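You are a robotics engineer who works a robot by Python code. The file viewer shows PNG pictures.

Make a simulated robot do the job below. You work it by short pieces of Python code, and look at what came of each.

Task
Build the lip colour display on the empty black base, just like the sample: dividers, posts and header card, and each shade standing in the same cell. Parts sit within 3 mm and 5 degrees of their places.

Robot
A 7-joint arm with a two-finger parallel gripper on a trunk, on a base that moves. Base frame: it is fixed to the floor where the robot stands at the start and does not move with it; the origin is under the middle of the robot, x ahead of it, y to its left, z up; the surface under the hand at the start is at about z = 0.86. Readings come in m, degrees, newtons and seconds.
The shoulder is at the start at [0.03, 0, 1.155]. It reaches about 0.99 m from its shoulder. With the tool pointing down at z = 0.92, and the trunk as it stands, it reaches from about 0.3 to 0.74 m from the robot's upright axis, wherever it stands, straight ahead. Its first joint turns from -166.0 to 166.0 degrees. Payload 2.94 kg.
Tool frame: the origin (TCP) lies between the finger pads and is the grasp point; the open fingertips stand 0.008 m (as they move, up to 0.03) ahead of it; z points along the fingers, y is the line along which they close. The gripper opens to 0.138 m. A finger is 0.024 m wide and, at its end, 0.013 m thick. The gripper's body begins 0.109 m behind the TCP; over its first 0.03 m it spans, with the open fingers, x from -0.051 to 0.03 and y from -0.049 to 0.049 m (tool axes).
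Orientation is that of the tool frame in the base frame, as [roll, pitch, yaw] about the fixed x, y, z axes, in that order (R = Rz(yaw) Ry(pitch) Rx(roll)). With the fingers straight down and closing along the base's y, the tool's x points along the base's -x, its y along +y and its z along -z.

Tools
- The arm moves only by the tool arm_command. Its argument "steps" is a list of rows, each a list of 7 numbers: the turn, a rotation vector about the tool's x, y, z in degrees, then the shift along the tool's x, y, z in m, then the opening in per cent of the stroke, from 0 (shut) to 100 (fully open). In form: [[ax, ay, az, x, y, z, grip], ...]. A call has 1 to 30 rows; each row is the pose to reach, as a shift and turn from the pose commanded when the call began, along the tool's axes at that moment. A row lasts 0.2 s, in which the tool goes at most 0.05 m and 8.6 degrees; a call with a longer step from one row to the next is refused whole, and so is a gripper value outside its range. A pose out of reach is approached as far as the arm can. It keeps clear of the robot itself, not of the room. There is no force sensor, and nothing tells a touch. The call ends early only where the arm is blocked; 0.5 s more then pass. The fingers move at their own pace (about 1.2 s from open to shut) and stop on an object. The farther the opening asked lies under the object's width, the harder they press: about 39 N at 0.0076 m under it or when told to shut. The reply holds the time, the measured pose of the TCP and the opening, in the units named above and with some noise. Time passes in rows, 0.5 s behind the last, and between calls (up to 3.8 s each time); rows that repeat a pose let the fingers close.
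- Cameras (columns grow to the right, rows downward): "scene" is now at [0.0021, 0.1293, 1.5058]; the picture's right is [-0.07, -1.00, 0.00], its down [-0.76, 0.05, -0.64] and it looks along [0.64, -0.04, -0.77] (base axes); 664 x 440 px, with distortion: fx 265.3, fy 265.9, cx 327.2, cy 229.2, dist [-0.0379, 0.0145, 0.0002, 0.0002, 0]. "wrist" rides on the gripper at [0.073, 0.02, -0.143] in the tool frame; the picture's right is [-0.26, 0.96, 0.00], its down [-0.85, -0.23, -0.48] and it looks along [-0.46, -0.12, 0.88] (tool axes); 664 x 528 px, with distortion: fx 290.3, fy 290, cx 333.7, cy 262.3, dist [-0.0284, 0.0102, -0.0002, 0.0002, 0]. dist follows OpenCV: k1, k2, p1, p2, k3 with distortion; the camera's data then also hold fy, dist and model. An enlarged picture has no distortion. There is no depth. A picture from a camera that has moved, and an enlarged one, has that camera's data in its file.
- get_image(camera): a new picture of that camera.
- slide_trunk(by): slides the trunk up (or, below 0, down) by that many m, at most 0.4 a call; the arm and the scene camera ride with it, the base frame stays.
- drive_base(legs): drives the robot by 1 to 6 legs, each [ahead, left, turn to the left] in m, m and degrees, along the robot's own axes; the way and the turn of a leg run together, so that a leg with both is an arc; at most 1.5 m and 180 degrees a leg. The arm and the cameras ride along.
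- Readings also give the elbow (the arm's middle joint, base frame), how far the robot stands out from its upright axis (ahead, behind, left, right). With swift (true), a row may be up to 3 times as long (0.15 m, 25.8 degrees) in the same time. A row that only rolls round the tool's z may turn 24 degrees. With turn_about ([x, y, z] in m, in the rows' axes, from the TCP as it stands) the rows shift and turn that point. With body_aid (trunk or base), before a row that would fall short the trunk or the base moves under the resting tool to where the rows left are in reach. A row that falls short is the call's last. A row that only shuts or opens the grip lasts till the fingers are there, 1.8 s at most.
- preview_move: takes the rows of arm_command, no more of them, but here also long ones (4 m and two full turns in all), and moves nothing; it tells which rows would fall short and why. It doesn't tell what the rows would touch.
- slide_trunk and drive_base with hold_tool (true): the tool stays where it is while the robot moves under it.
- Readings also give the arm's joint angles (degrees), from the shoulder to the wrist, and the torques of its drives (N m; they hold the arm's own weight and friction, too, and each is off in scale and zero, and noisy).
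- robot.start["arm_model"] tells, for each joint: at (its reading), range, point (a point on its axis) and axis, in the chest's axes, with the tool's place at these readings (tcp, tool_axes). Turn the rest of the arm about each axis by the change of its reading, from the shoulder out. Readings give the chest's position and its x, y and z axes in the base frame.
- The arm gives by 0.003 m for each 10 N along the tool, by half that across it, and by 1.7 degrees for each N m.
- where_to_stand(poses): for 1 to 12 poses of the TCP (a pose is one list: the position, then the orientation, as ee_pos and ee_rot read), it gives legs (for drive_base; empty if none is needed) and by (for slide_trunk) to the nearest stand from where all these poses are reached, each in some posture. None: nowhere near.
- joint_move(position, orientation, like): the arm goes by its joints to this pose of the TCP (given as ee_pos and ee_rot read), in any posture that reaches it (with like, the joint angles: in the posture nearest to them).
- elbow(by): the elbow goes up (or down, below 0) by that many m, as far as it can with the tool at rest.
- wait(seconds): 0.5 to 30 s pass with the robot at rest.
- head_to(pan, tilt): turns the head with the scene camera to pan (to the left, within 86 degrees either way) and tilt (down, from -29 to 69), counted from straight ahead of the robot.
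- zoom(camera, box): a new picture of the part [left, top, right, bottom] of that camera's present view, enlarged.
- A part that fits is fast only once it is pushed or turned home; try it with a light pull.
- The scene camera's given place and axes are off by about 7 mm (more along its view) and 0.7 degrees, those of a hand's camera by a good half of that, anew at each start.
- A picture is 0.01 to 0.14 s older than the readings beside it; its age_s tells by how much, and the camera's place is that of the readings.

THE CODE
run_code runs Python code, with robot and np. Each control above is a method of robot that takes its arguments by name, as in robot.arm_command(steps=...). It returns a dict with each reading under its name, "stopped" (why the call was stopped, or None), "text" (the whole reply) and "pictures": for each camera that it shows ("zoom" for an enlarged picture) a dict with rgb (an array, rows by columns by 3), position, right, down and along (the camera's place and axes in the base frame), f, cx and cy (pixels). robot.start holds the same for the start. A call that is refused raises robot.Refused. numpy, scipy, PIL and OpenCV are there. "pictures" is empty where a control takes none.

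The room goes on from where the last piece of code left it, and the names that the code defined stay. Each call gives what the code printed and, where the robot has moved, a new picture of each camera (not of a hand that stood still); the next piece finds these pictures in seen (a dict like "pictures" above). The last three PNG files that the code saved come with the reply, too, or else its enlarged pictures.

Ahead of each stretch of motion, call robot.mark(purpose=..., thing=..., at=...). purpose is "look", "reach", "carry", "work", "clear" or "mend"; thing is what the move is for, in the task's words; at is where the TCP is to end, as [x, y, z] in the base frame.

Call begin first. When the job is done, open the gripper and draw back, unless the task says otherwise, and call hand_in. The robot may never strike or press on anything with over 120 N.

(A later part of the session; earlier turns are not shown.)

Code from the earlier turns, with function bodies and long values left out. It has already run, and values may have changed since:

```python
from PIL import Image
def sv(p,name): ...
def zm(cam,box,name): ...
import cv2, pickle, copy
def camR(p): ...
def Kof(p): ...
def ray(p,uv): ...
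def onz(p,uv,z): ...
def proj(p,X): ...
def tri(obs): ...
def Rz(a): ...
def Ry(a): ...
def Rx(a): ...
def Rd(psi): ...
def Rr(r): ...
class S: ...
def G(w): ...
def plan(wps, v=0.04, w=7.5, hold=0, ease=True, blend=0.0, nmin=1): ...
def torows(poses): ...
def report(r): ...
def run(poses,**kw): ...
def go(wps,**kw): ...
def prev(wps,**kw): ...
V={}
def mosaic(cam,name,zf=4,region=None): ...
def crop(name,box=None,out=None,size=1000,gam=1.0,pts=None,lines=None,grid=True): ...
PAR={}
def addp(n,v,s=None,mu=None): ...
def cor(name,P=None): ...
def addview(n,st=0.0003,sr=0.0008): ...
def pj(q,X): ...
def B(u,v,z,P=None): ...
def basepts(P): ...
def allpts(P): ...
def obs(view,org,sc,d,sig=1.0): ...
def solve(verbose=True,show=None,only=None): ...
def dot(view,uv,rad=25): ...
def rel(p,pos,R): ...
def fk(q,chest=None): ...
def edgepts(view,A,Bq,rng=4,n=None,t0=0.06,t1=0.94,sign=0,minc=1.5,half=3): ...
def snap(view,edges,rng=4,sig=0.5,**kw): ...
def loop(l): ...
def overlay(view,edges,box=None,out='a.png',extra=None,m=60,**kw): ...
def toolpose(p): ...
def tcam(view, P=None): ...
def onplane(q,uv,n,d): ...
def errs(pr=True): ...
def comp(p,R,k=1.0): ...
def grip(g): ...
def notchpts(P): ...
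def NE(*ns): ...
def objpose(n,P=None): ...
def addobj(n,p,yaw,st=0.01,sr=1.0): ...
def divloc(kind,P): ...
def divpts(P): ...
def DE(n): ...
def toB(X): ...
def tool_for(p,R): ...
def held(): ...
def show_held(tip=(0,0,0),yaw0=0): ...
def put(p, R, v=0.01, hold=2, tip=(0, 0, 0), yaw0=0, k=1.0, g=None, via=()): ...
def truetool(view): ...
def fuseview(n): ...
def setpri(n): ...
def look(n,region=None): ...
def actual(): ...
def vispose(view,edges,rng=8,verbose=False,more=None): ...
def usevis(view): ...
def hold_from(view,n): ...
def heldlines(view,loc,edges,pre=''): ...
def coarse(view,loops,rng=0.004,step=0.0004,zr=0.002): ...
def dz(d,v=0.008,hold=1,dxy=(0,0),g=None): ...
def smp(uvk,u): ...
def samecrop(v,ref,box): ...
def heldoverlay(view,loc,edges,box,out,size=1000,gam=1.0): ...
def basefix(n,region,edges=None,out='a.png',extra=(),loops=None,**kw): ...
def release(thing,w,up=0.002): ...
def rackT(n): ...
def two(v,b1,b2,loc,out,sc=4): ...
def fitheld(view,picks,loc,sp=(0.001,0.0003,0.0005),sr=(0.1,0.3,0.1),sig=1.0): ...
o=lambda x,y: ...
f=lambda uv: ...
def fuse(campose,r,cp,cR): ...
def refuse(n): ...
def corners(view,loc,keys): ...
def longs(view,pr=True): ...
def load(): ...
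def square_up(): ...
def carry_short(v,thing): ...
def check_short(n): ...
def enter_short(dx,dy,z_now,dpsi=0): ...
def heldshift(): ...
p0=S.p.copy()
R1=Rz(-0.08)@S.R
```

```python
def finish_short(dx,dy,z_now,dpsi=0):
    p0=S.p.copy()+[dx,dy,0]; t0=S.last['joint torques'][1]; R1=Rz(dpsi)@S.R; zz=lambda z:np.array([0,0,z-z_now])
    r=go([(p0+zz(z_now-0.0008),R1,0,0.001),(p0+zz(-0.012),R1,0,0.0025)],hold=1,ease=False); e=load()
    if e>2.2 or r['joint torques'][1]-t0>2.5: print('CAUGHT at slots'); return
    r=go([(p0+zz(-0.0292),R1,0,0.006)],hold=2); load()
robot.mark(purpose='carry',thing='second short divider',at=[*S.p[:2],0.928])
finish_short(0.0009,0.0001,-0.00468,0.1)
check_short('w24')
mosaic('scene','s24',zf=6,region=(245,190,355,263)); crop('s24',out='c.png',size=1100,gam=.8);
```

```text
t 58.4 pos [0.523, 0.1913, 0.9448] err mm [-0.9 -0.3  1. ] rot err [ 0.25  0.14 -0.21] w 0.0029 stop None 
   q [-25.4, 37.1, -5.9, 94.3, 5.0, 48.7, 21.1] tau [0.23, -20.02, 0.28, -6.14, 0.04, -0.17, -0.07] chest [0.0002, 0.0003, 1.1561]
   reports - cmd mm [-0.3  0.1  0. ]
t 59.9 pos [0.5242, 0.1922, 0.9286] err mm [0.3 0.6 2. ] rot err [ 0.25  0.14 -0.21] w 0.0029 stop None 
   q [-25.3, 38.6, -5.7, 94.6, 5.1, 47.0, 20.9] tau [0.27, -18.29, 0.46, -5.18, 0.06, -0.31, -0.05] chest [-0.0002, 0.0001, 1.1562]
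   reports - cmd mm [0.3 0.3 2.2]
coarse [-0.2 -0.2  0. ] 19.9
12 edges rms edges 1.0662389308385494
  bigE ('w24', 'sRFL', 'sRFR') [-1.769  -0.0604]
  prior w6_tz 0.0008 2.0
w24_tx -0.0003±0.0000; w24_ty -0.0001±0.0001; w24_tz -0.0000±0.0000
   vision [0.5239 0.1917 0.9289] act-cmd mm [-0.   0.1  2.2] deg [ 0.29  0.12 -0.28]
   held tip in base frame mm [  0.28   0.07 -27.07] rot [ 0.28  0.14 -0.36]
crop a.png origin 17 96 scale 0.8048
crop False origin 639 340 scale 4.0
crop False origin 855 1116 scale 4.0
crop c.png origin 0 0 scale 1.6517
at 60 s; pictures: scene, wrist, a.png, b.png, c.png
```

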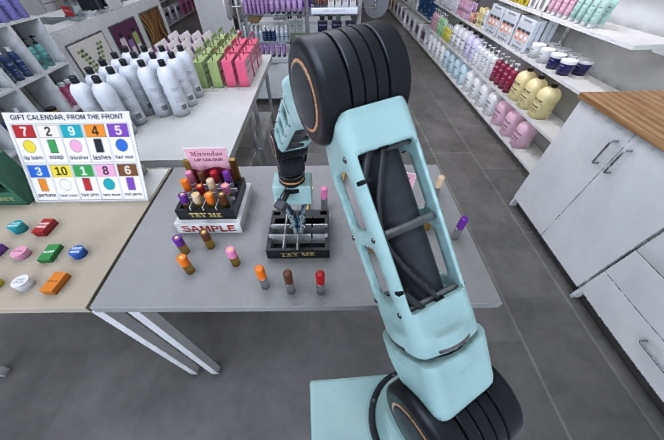

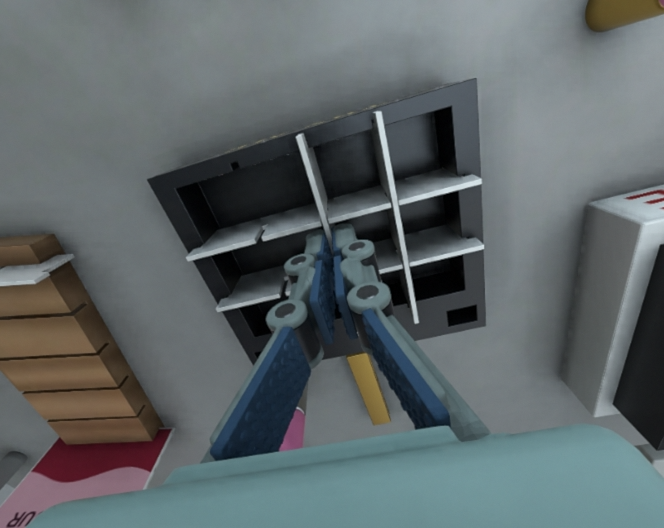

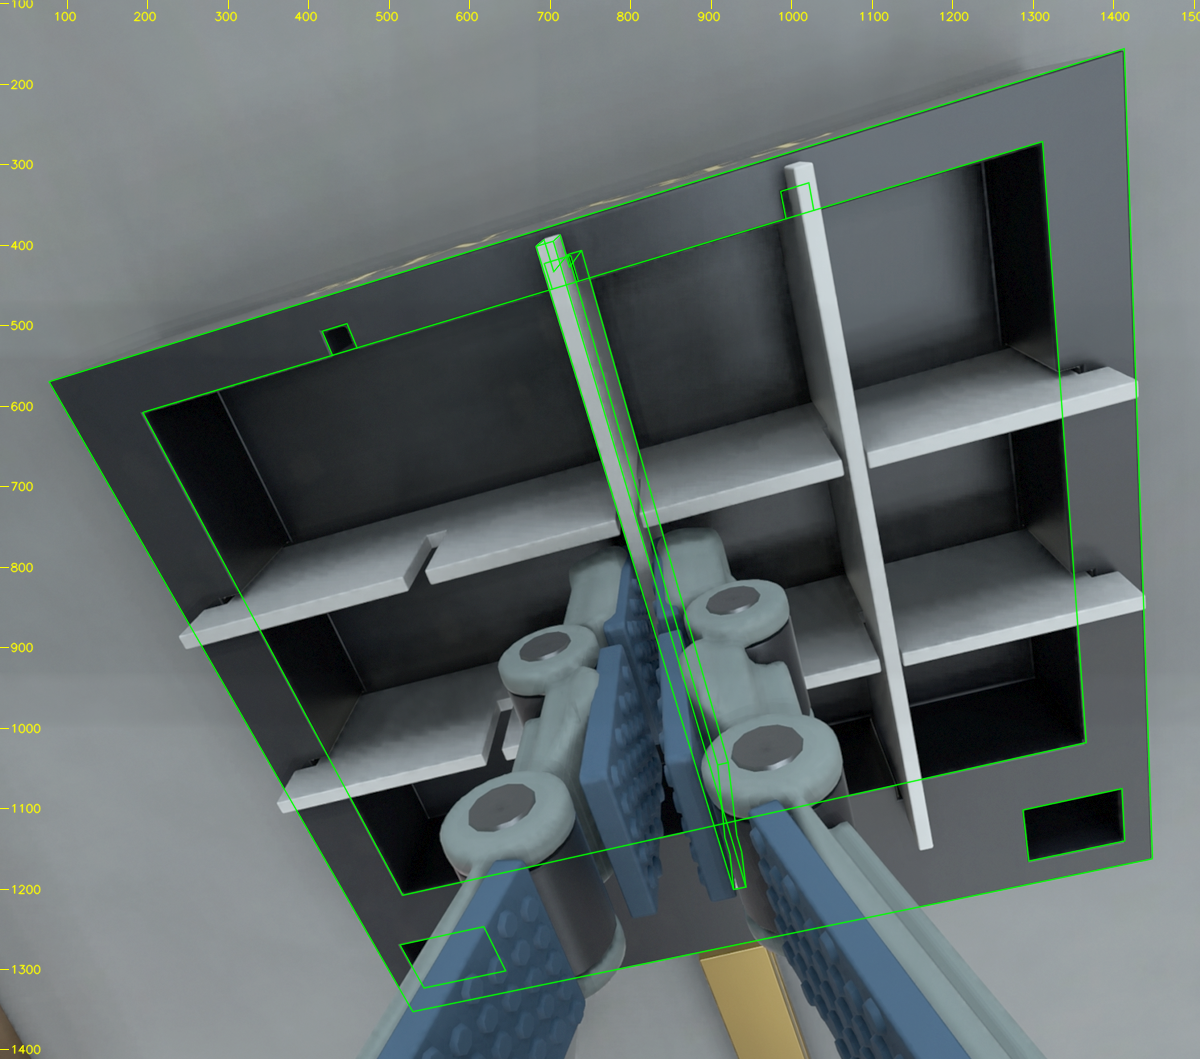

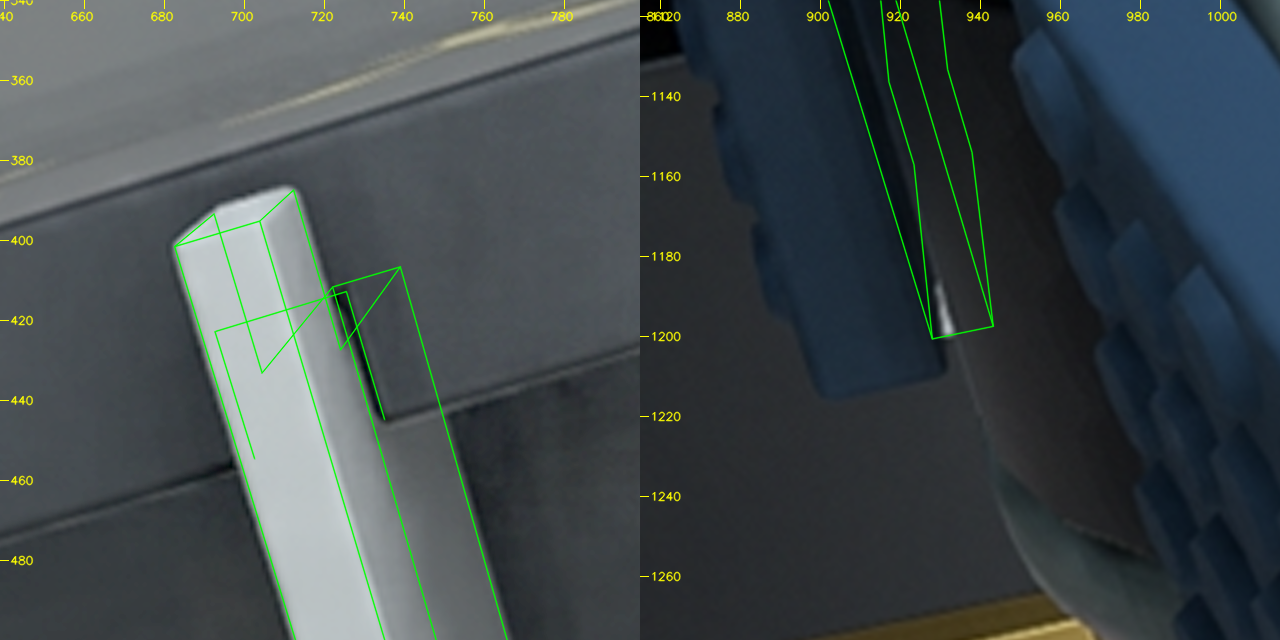

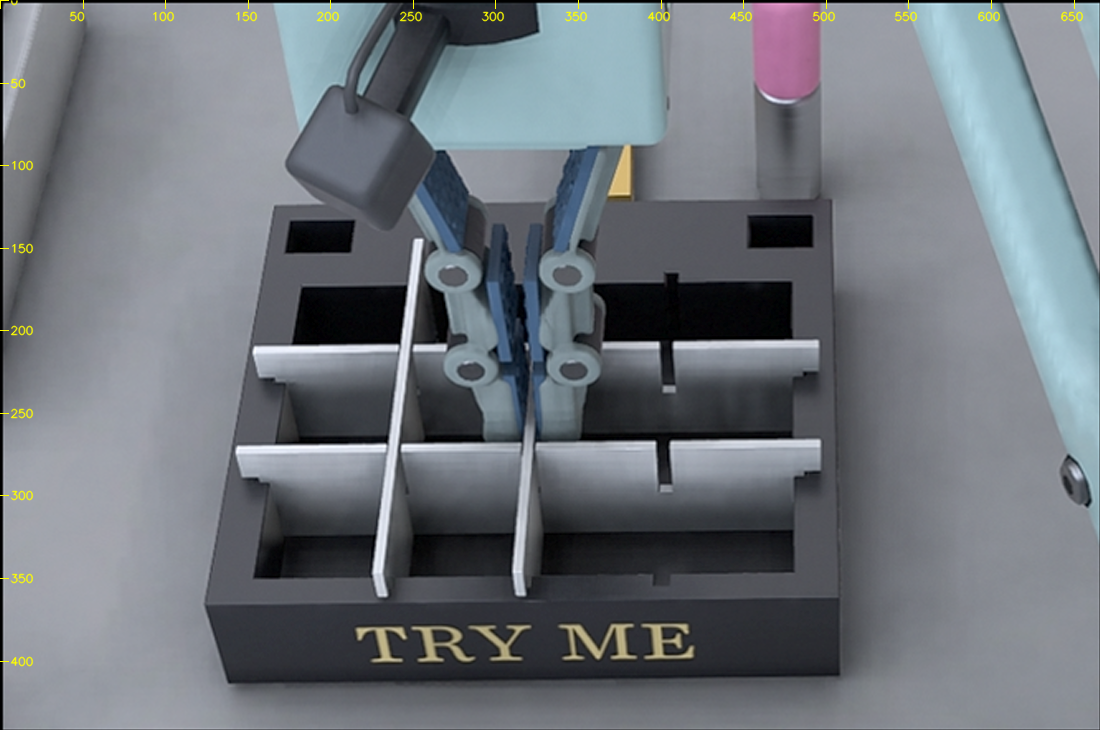

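```python
release('second short divider',0.016)
T,ps=rackT('d0'); print(T,ps); g=G(0.016)
robot.mark(purpose='reach',thing='third short divider',at=T.tolist())
r=go([(S.p+[0,0,0.03],S.R,g,0.025),(S.p+[0,-0.02,0.05],Rd(3),g),(T+[0,0.02,0.055],Rd(72),g),(T+[0,0,0.035],Rd(ps),g,0.025),(T,Rd(ps),g,0.015)],hold=2); errs()
look('w25',region=(230,70,400,370))
two('w25',(240,230,400,430),(440,900,600,1100),divloc('S',PAR),'a.png')
```

```text
t 60.7 pos [0.5243, 0.1923, 0.9283] err mm [ 0.4  0.7 -0.3] rot err [ 0.25  0.14 -0.21] w 0.0159 stop None 
   q [-25.3, 38.6, -5.7, 94.7, 5.1, 47.0, 20.9] tau [0.11, -20.42, 0.21, -6.2, 0.04, -0.13, -0.05] chest [0.0002, 0.0003, 1.1561]
[ 0.4667 -0.0706  0.921 ] 75.32194129898757
t 64.6 pos [0.4666, -0.0702, 0.9227] err mm [-0.1  0.4  1.7] rot err [ 0.05 -0.22  0.18] w 0.0159 stop None 
   q [13.9, 29.1, 5.6, 114.2, -4.5, 36.8, -80.9] tau [-0.19, -16.52, 1.28, -5.05, -0.03, -0.23, -0.03] chest [0.0004, -0.0002, 1.1554]
   actual [ 0.4669 -0.0699  0.9214] rot vs down [-0.13 -0.07 75.42] act-cmd mm [0.2 0.7 0.4] deg [ 0.04 -0.14  0.1 ]
crop False origin 240 230 scale 4.0
crop False origin 440 900 scale 4.0
at 65 s; pictures: scene, wrist, a.png
```

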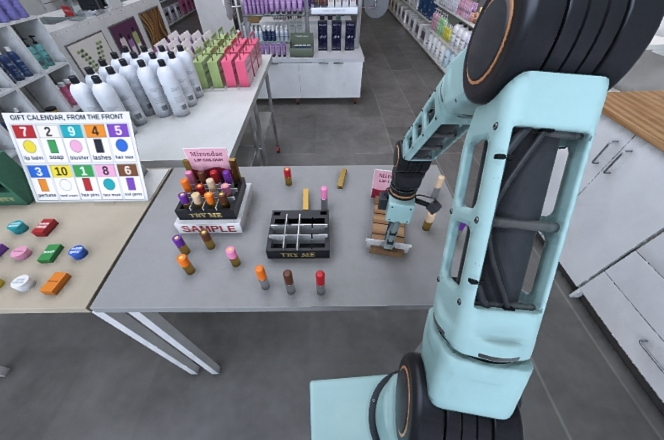

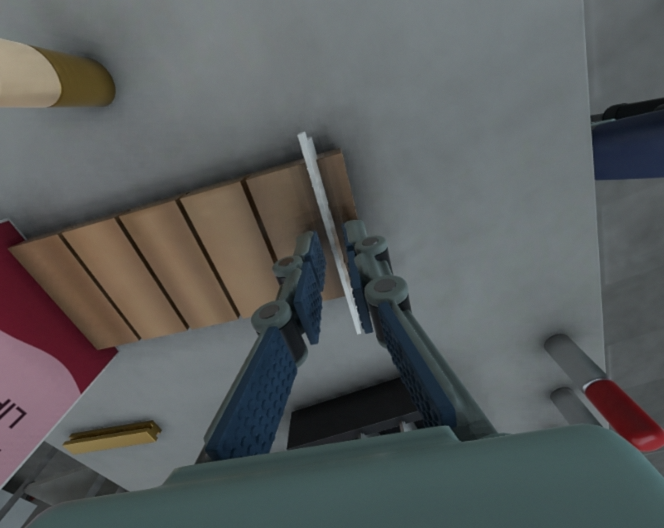

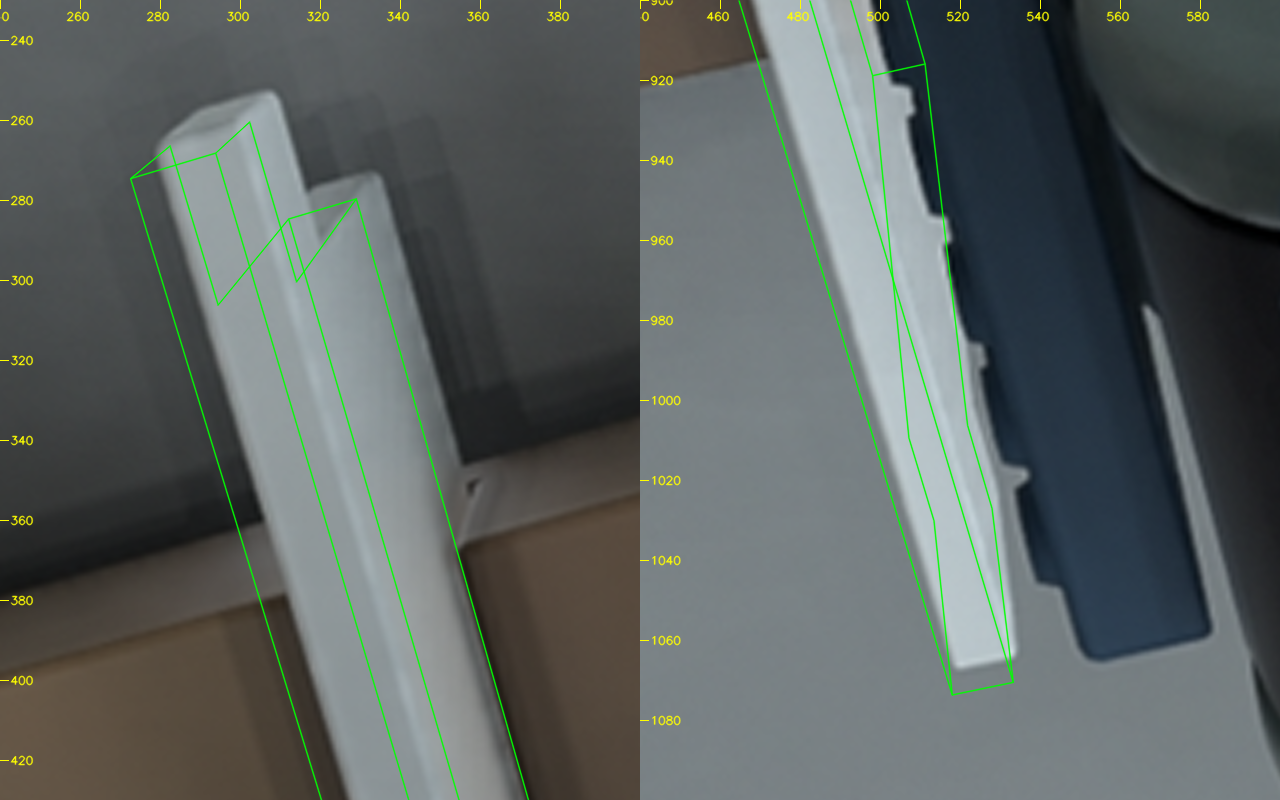

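```python
fitheld('w25',dict(RBt=o(157,147),RFe=o(274,89),RFb=o(381,172),RFi=o(326,246),LBt=(519,1067.5),LFt=(534.5,1064)),divloc('S',PAR),sp=(0.001,0.001,0.0005),sr=(0.5,0.3,0.5))
square_up(); grip(0)
carry_short(-0.0403,'third short divider'); check_short('w26'); longs('w26');
```

```text
held [ 0.41  0.75 13.79] changed [0.65 0.75 0.59] [-0.2   0.09  0.27] res [ 0.3 -0.7  0.6  0.1 -0.2 -0.7 -0.9  1.   0.2  0.1 -0.   0.5]
t 65.4 pos [0.4663, -0.0701, 0.9225] err mm [-0.4  0.5  1.5] rot err [ 0.07 -0.12  0.18] w 0.0027 stop None 
   q [13.9, 29.1, 5.6, 114.2, -4.5, 36.8, -80.8] tau [0.04, -16.71, 1.2, -5.82, -0.03, -0.23, -0.09] chest [0.0005, -0.0002, 1.1554]
t 69.7 pos [0.5211, 0.1526, 0.972] err mm [-0.8  0.9  0.4] rot err [ 0.12 -0.26  0.01] w 0.0027 stop None 
   q [-21.4, 32.4, -5.5, 97.4, 3.8, 49.9, 17.6] tau [0.17, -19.17, 0.29, -6.57, 0.03, -0.06, -0.08] chest [0.0005, -0.0002, 1.1554]
   actual [0.522  0.1522 0.9715] rot vs down [ 0.1  -0.33 -3.36] act-cmd mm [ 0.1  0.5 -0.1] deg [ 0.13 -0.19 -0.05]
coarse [-0.6 -0.2  0. ] 17.8
11 edges rms edges 1.2472985276791353
  bigE ('w26', 'iBL', 'iFL') [-1.3211  0.2723]
  bigE ('w26', 'sRFR', 'sRBR') [-2.2694 -0.3914]
  prior w6_tz 0.0008 2.0
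w26_tx -0.0005±0.0001; w26_ty 0.0001±0.0001; w26_tz -0.0001±0.0001
   vision [0.5214 0.1523 0.9714] act-cmd mm [-0.4  0.6 -0.3] deg [ 0.1  -0.21 -0.05]
   held tip in base frame mm [ -0.26 -39.62  14.86] rot [ 0.11 -0.21 -0.05]
crop a.png origin 369 41 scale 0.9562
crop False origin 638 335 scale 4.0
crop False origin 854 1111 scale 4.0
[[-19.6 -19.6 -19.6 -19.5]
 [  nan  20.6  20.4  20.4]]
at 70 s; pictures: scene, wrist, a.png, b.png
```

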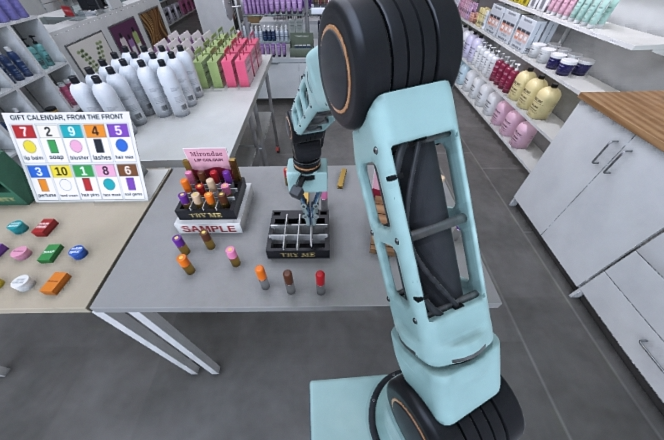

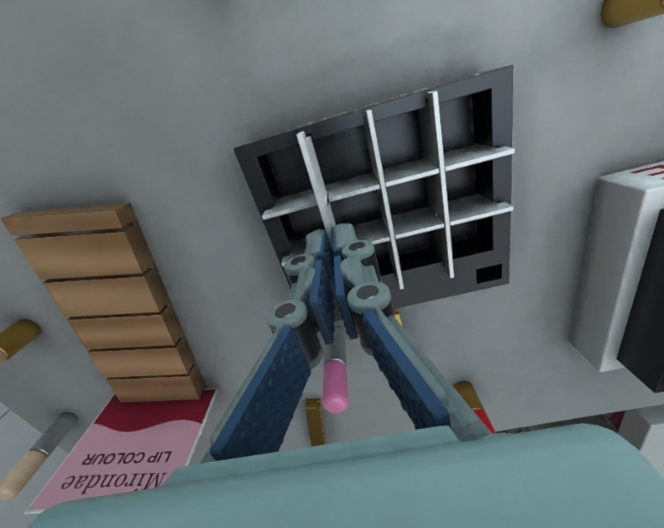

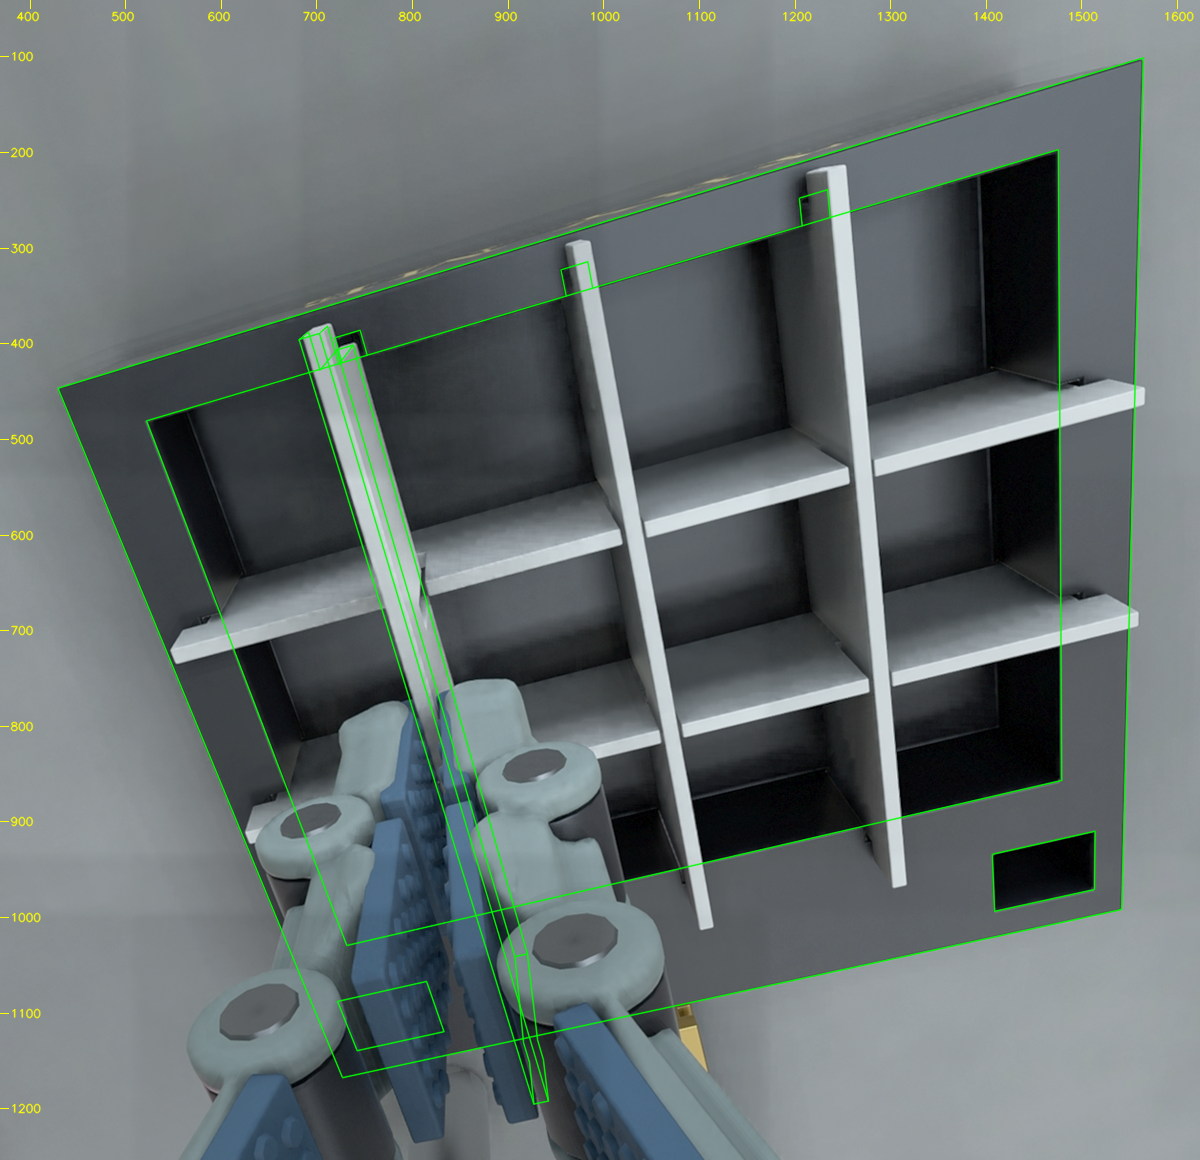

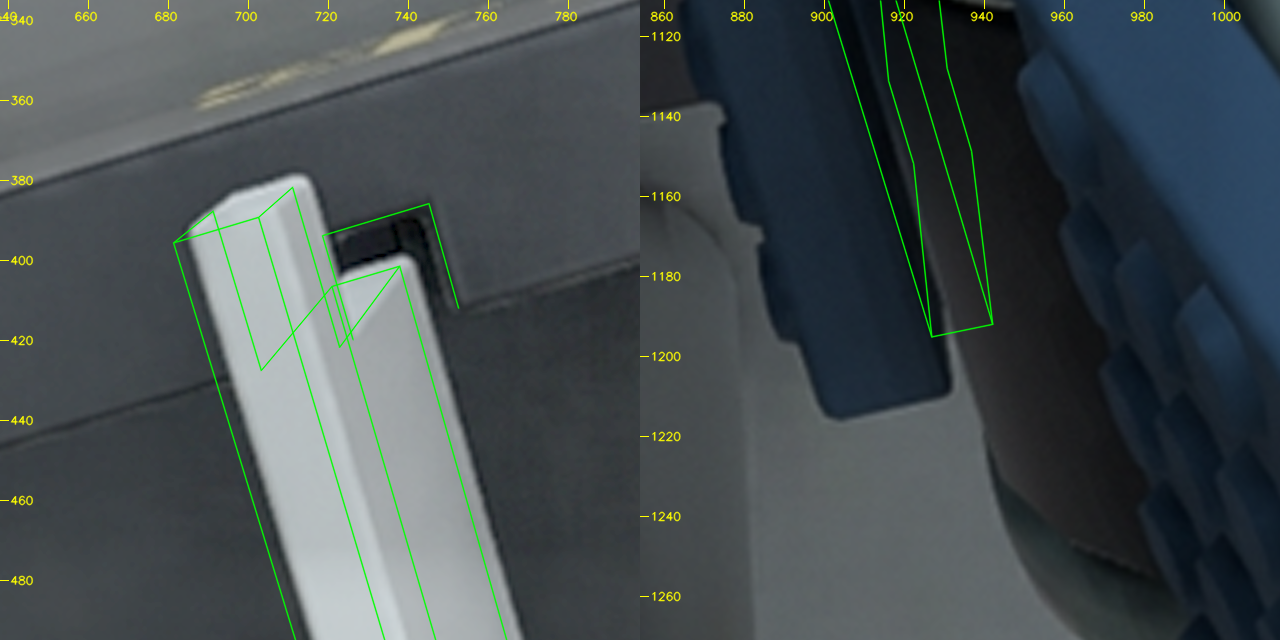

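```python
def heldedge(view,zloc,face,a0=-0.064,a1=-0.016,rng=7,sign=0):
    q=tcam(view); X=lambda a:S.hp+S.hR@np.array([face*PAR['dt'],a,zloc])
    e=edgepts(view,pj(q,X(a0)),pj(q,X(a1)),rng=rng,minc=8,sign=sign); n=S.hR[:,2]
    pts=[S.hR.T@(onplane(q,uv,n,n@X(0))-S.hp) for uv in e]; off=[(p[0]-face*PAR['dt']) for p in pts]
    k=(off[1]-off[0])/(pts[1][1]-pts[0][1]); return np.array([off[0]-k*pts[0][1],k]),np.round(np.array(pts)*1000,2)
for v in ('w13','w20','w21','w24','w26'):
    for z,f,a1 in ((0,1,-0.016),(-PAR['dH'],-1,-0.024)):
        try:
            c,pts=heldedge(v,z,f,a0=-0.06,a1=a1); print(v,z,'offset at middle mm',round(c[0]*1000,2),'slope deg',round(np.degrees(c[1]),2),'at near end',round((c[0]-0.062*c[1])*1000,2))
        except Exception as ex: print(v,z,ex)
print(S.hR)
```

```text
w13 0 offset at middle mm 0.06 slope deg -0.03 at near end 0.09
w13 -0.03970516716317527 offset at middle mm -0.21 slope deg -0.02 at near end -0.19
w20 0 offset at middle mm 0.08 slope deg -0.03 at near end 0.11
w20 -0.03970516716317527 offset at middle mm -0.21 slope deg -0.04 at near end -0.17
w21 0 offset at middle mm 0.05 slope deg -0.06 at near end 0.12
w21 -0.03970516716317527 offset at middle mm -0.2 slope deg -0.05 at near end -0.15
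w24 0 offset at middle mm 0.05 slope deg -0.07 at near end 0.13
w24 -0.03970516716317527 offset at middle mm -0.12 slope deg -0.04 at near end -0.07
w26 0 offset at middle mm -0.6 slope deg -0.05 at near end -0.55
w26 -0.03970516716317527 offset at middle mm -0.6 slope deg -0.03 at near end -0.56
[[-0.0003 -1.     -0.0026]
 [-1.      0.0003 -0.0007]
 [ 0.0007  0.0026 -1.    ]]
at 70 s; pictures: none, as the robot has not moved
```

```python
S.hp[1]=0.00055
p0=S.p.copy()+[0.0,-0.0006,0]; t0=S.last['joint torques'][1]
r=go([(p0+[0,0,-0.0008],S.R,0,0.001),(p0+[0,0,-0.0062],S.R,0,0.003)],hold=0,ease=False); e=load()
if e<2 and r['joint torques'][1]-t0<2.5:
    r=go([(p0+[0,0,-0.0136],S.R,0,0.004)],hold=2,ease=False); load()
check_short('w27')
```

```text
t 70.6 pos [0.5221, 0.1532, 0.9659] err mm [0.2 2.1 0.5] rot err [ 0.12 -0.26  0.01] w 0.0027 stop None 
   q [-21.2, 33.0, -5.4, 97.7, 3.8, 49.2, 17.5] tau [0.39, -19.26, 0.4, -6.18, 0.05, -0.21, -0.07] chest [0.0006, -0.0002, 1.1554]
   reports - cmd mm [-0.   1.4 -0.3]
t 71.5 pos [0.5219, 0.1515, 0.962] err mm [0.  0.4 4. ] rot err [0.14 0.04 0.01] w 0.0027 stop None 
   q [-21.0, 33.7, -5.3, 97.2, 4.0, 49.2, 17.3] tau [0.26, -14.79, 0.64, -4.35, 0.08, -0.29, -0.08] chest [0.0, -0.0004, 1.1555]
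   reports - cmd mm [0.1 0.3 4.4]
coarse [ 0.2  0.2 -1. ] 18.7
10 edges rms edges 0.6608101626001854
  prior w6_tz 0.0008 2.0
w27_tx 0.0002±0.0001; w27_ty -0.0001±0.0001; w27_tz -0.0007±0.0001
   vision [0.5221 0.1513 0.9617] act-cmd mm [0.3 0.2 3.7] deg [ 0.16  0.1  -0.05]
   held tip in base frame mm [  0.18 -39.98   5.2 ] rot [ 0.16  0.11 -0.05]
crop a.png origin 356 27 scale 0.9153
crop False origin 641 334 scale 4.0
crop False origin 857 1110 scale 4.0
at 72 s; pictures: scene, wrist, a.png, b.png
```

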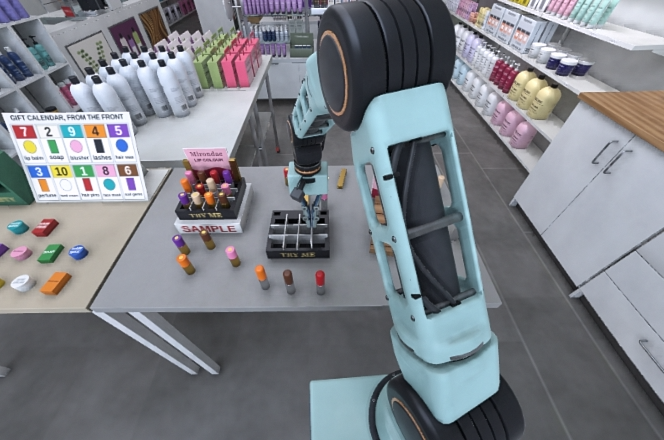

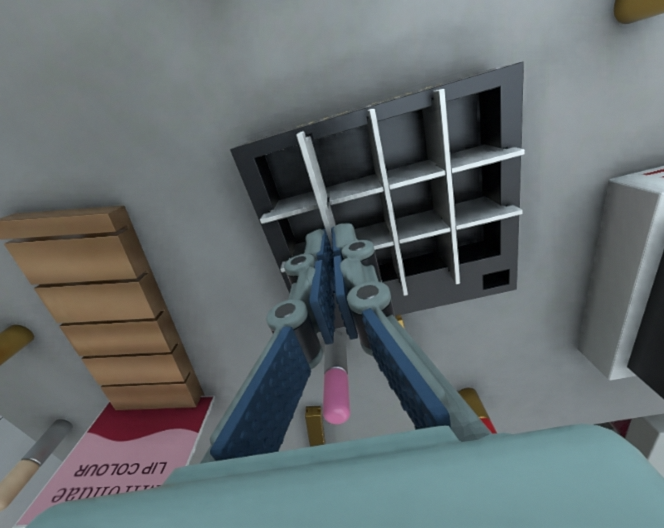

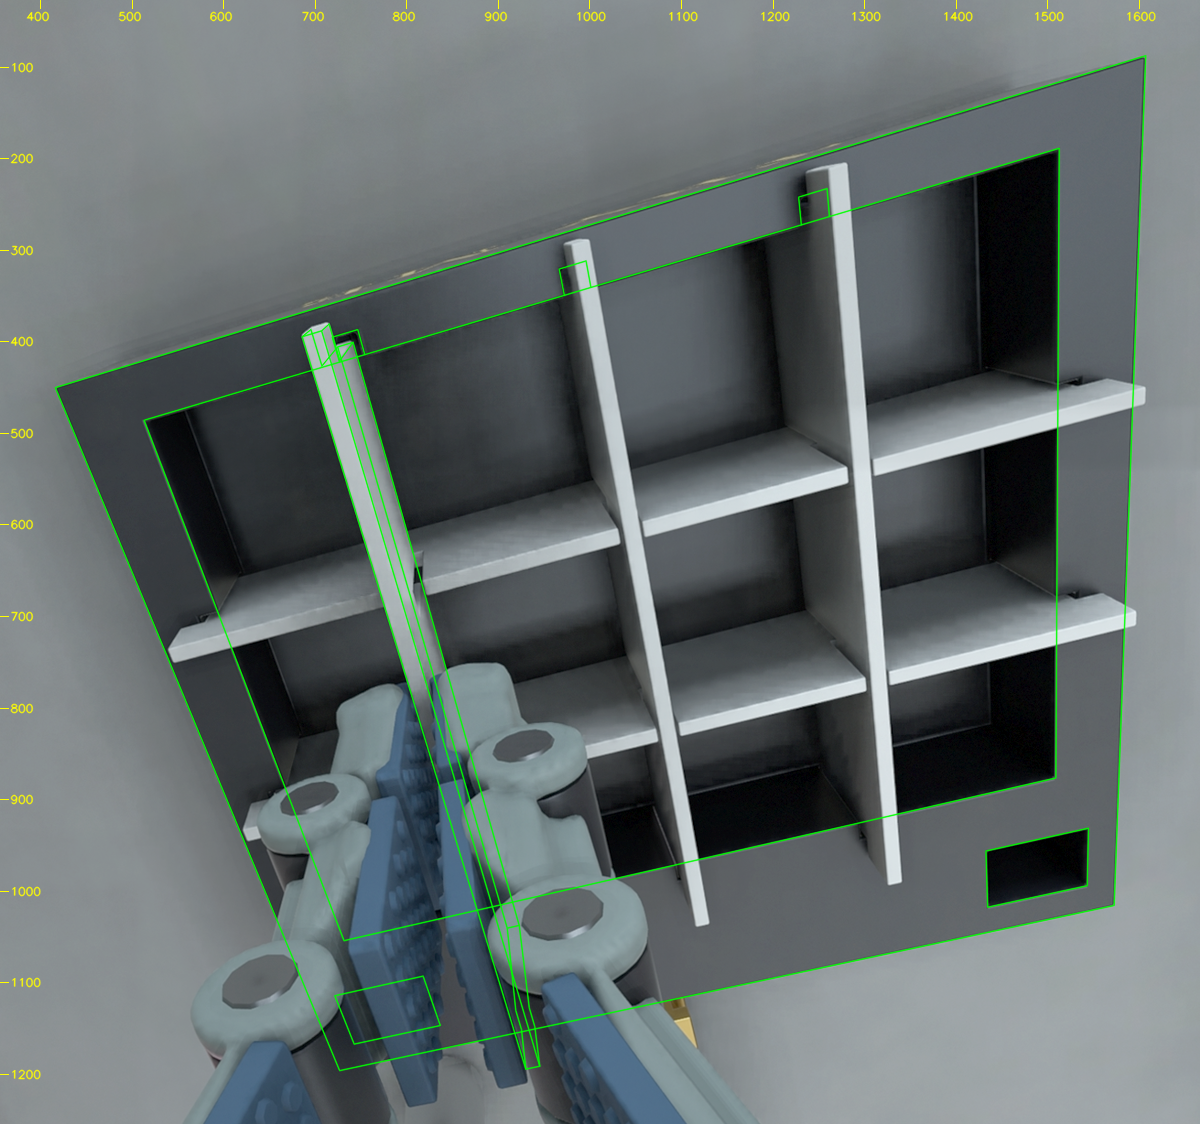

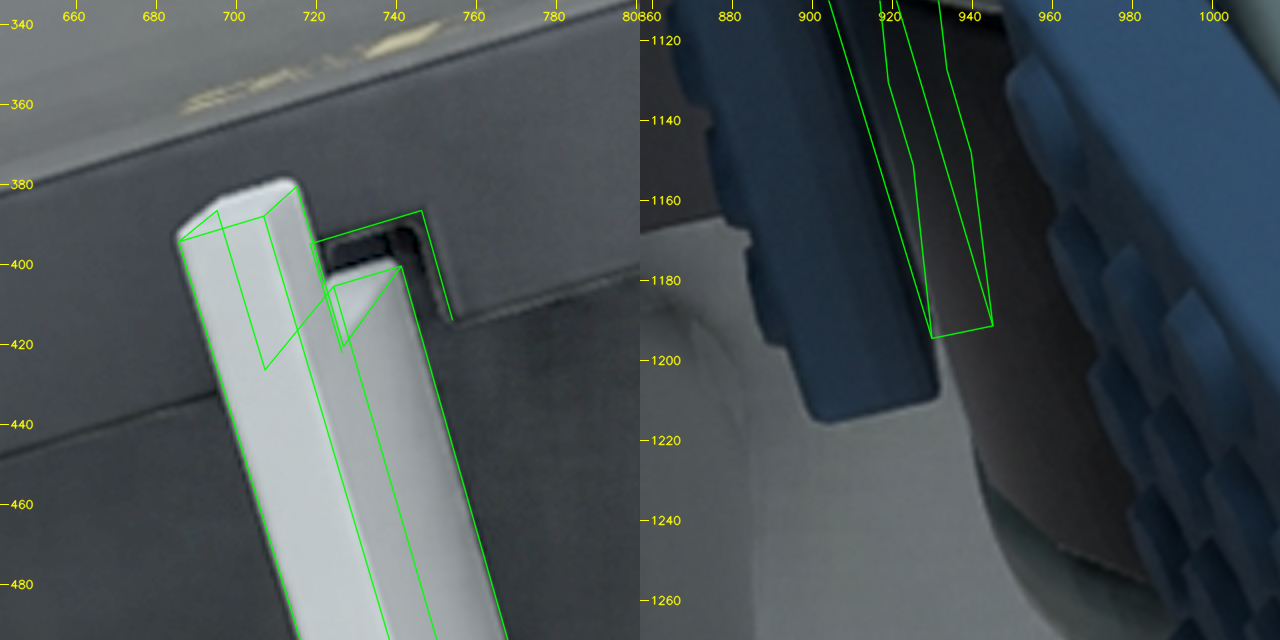

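```python
a=crop('w26',(700,560,900,760),out=False,size=700,gam=1.1); b=crop('w27',(700,560,900,760),out=False,size=700,gam=1.1); Image.fromarray(np.hstack([a,b])).save('a.png')
mosaic('scene','s27',zf=6,region=(245,190,355,263)); crop('s27',(330,150,510,380),out='c.png',size=1150,gam=.9);
longs('w27'); print(S.last['text'])
```

```text
crop False origin 700 560 scale 3.5
crop False origin 700 560 scale 3.5
crop c.png origin 330 150 scale 5.0
[[-19.6 -19.6 -19.6 -19.5]
 [  nan  20.3  20.3  20.4]]
time_s: 71.5
ee_pos: [0.5219, 0.1515, 0.962]
ee_rot: [179.9, 0.1, 176.7]
gripper_width: 0.0027
joint angles: [-21.0, 33.7, -5.3, 97.2, 4.0, 49.2, 17.3]
joint torques: [0.26, -14.79, 0.64, -4.35, 0.08, -0.29, -0.08]
elbow: [0.2424, 0.0783, 1.4369]
joints allow a turn about the tool's z of: [200.0, -240.0]
trunk travel left (down, up): [-0.375, 0.079]
robot x, y, heading: [0.0007, 0.0007, -0.1]
stands out: [0.574, 0.283, 0.283, 0.283]
chest position: [0.0, -0.0004, 1.1555]
chest axes: [[1.0, 0.0, 0.0006], [0.0, 1.0, 0.0002], [-0.0006, -0.0002, 1.0]]
head pan, tilt: [-4.0, 49.9]
at 72 s; pictures: a.png, c.png
```

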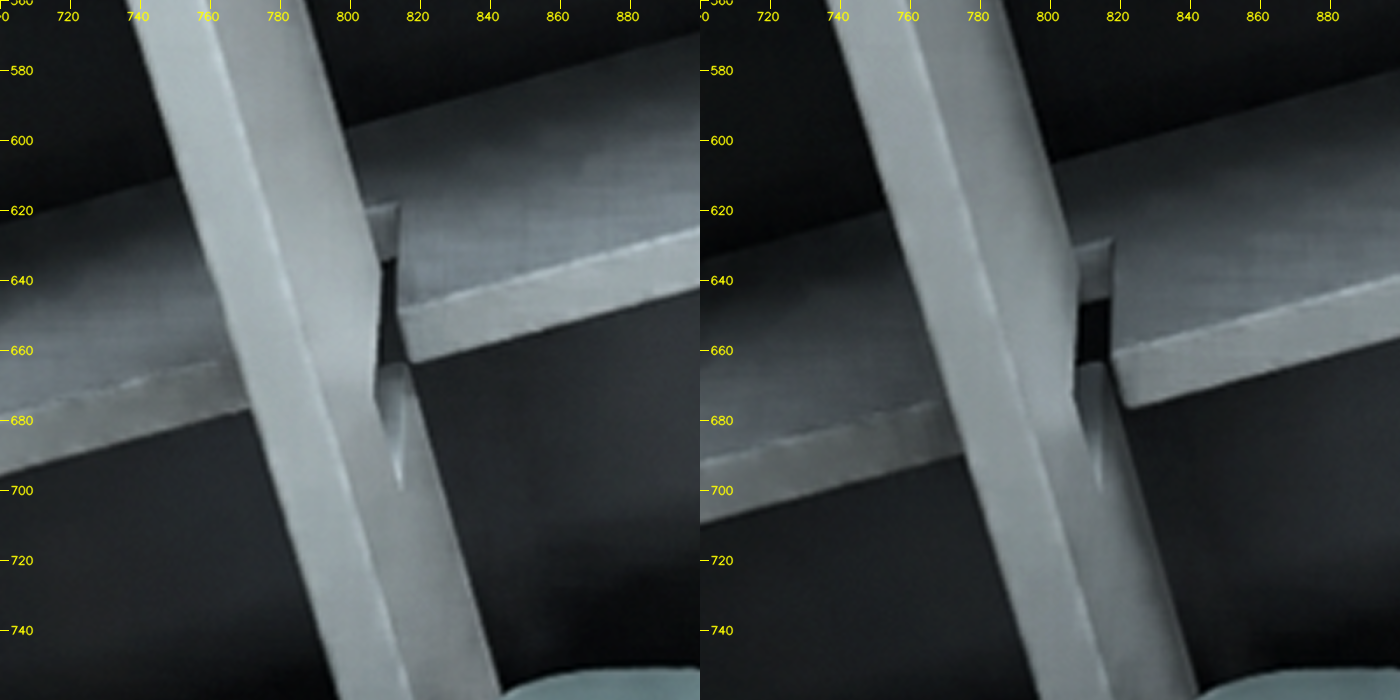

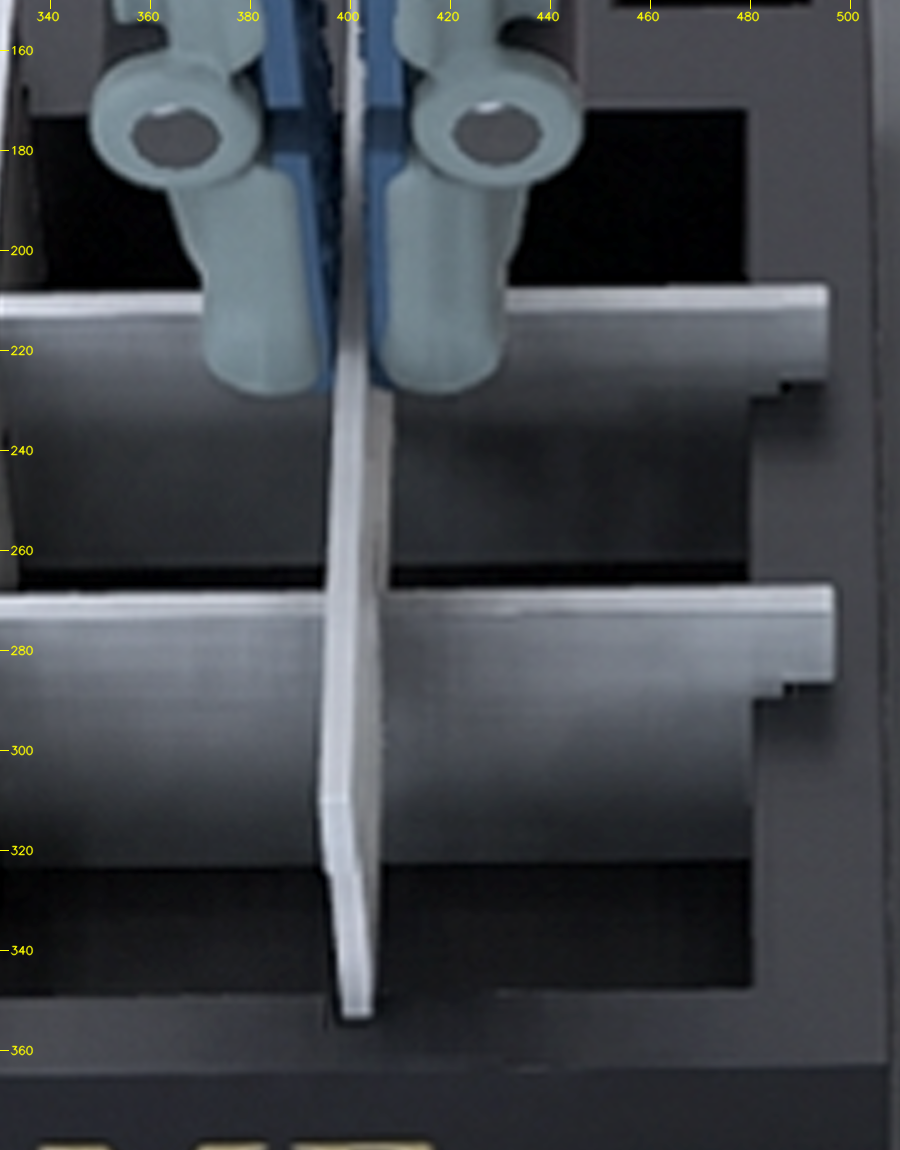

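```python
robot.mark(purpose='mend',thing='third short divider',at=S.p.tolist())
p0=S.p.copy()
r=go([(p0+[0.0002,-0.0001,0.006],S.R,0,0.003)],hold=1,ease=False); load()
check_short('w28')
a=crop('w27',(700,560,900,760),out=False,size=700,gam=1.1); b=crop('w28',(700,560,900,760),out=False,size=700,gam=1.1); Image.fromarray(np.hstack([a,b])).save('c.png'); longs('w28');
```

```text
t 72.4 pos [0.5212, 0.1511, 0.9647] err mm [-0.9  0.1  0.7] rot err [ 0.12 -0.26  0.01] w 0.0027 stop None 
   q [-21.2, 33.1, -5.4, 97.7, 3.8, 49.0, 17.5] tau [-0.05, -19.24, 0.2, -6.48, 0.02, -0.06, -0.06] chest [0.0004, -0.0002, 1.1553]
   reports - cmd mm [-0.3  0.2  1. ]
coarse [ 0.2  0.2 -1. ] 18.8
10 edges rms edges 0.4896115093053973
  prior w6_tz 0.0008 2.0
w28_tx 0.0001±0.0001; w28_ty 0.0001±0.0001; w28_tz -0.0008±0.0001
   vision [0.5219 0.1513 0.9639] act-cmd mm [-0.1  0.3 -0.1] deg [ 0.1  -0.22 -0.03]
   held tip in base frame mm [  0.31 -40.07   7.38] rot [ 0.11 -0.22 -0.03]
crop a.png origin 360 28 scale 0.9224
crop False origin 641 334 scale 4.0
crop False origin 857 1110 scale 4.0
crop False origin 700 560 scale 3.5
crop False origin 700 560 scale 3.5
[[-19.5 -19.6 -19.6 -19.5]
 [  nan  20.4  20.4  20.4]]
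at 72 s; pictures: scene, wrist, a.png, b.png, c.png
```

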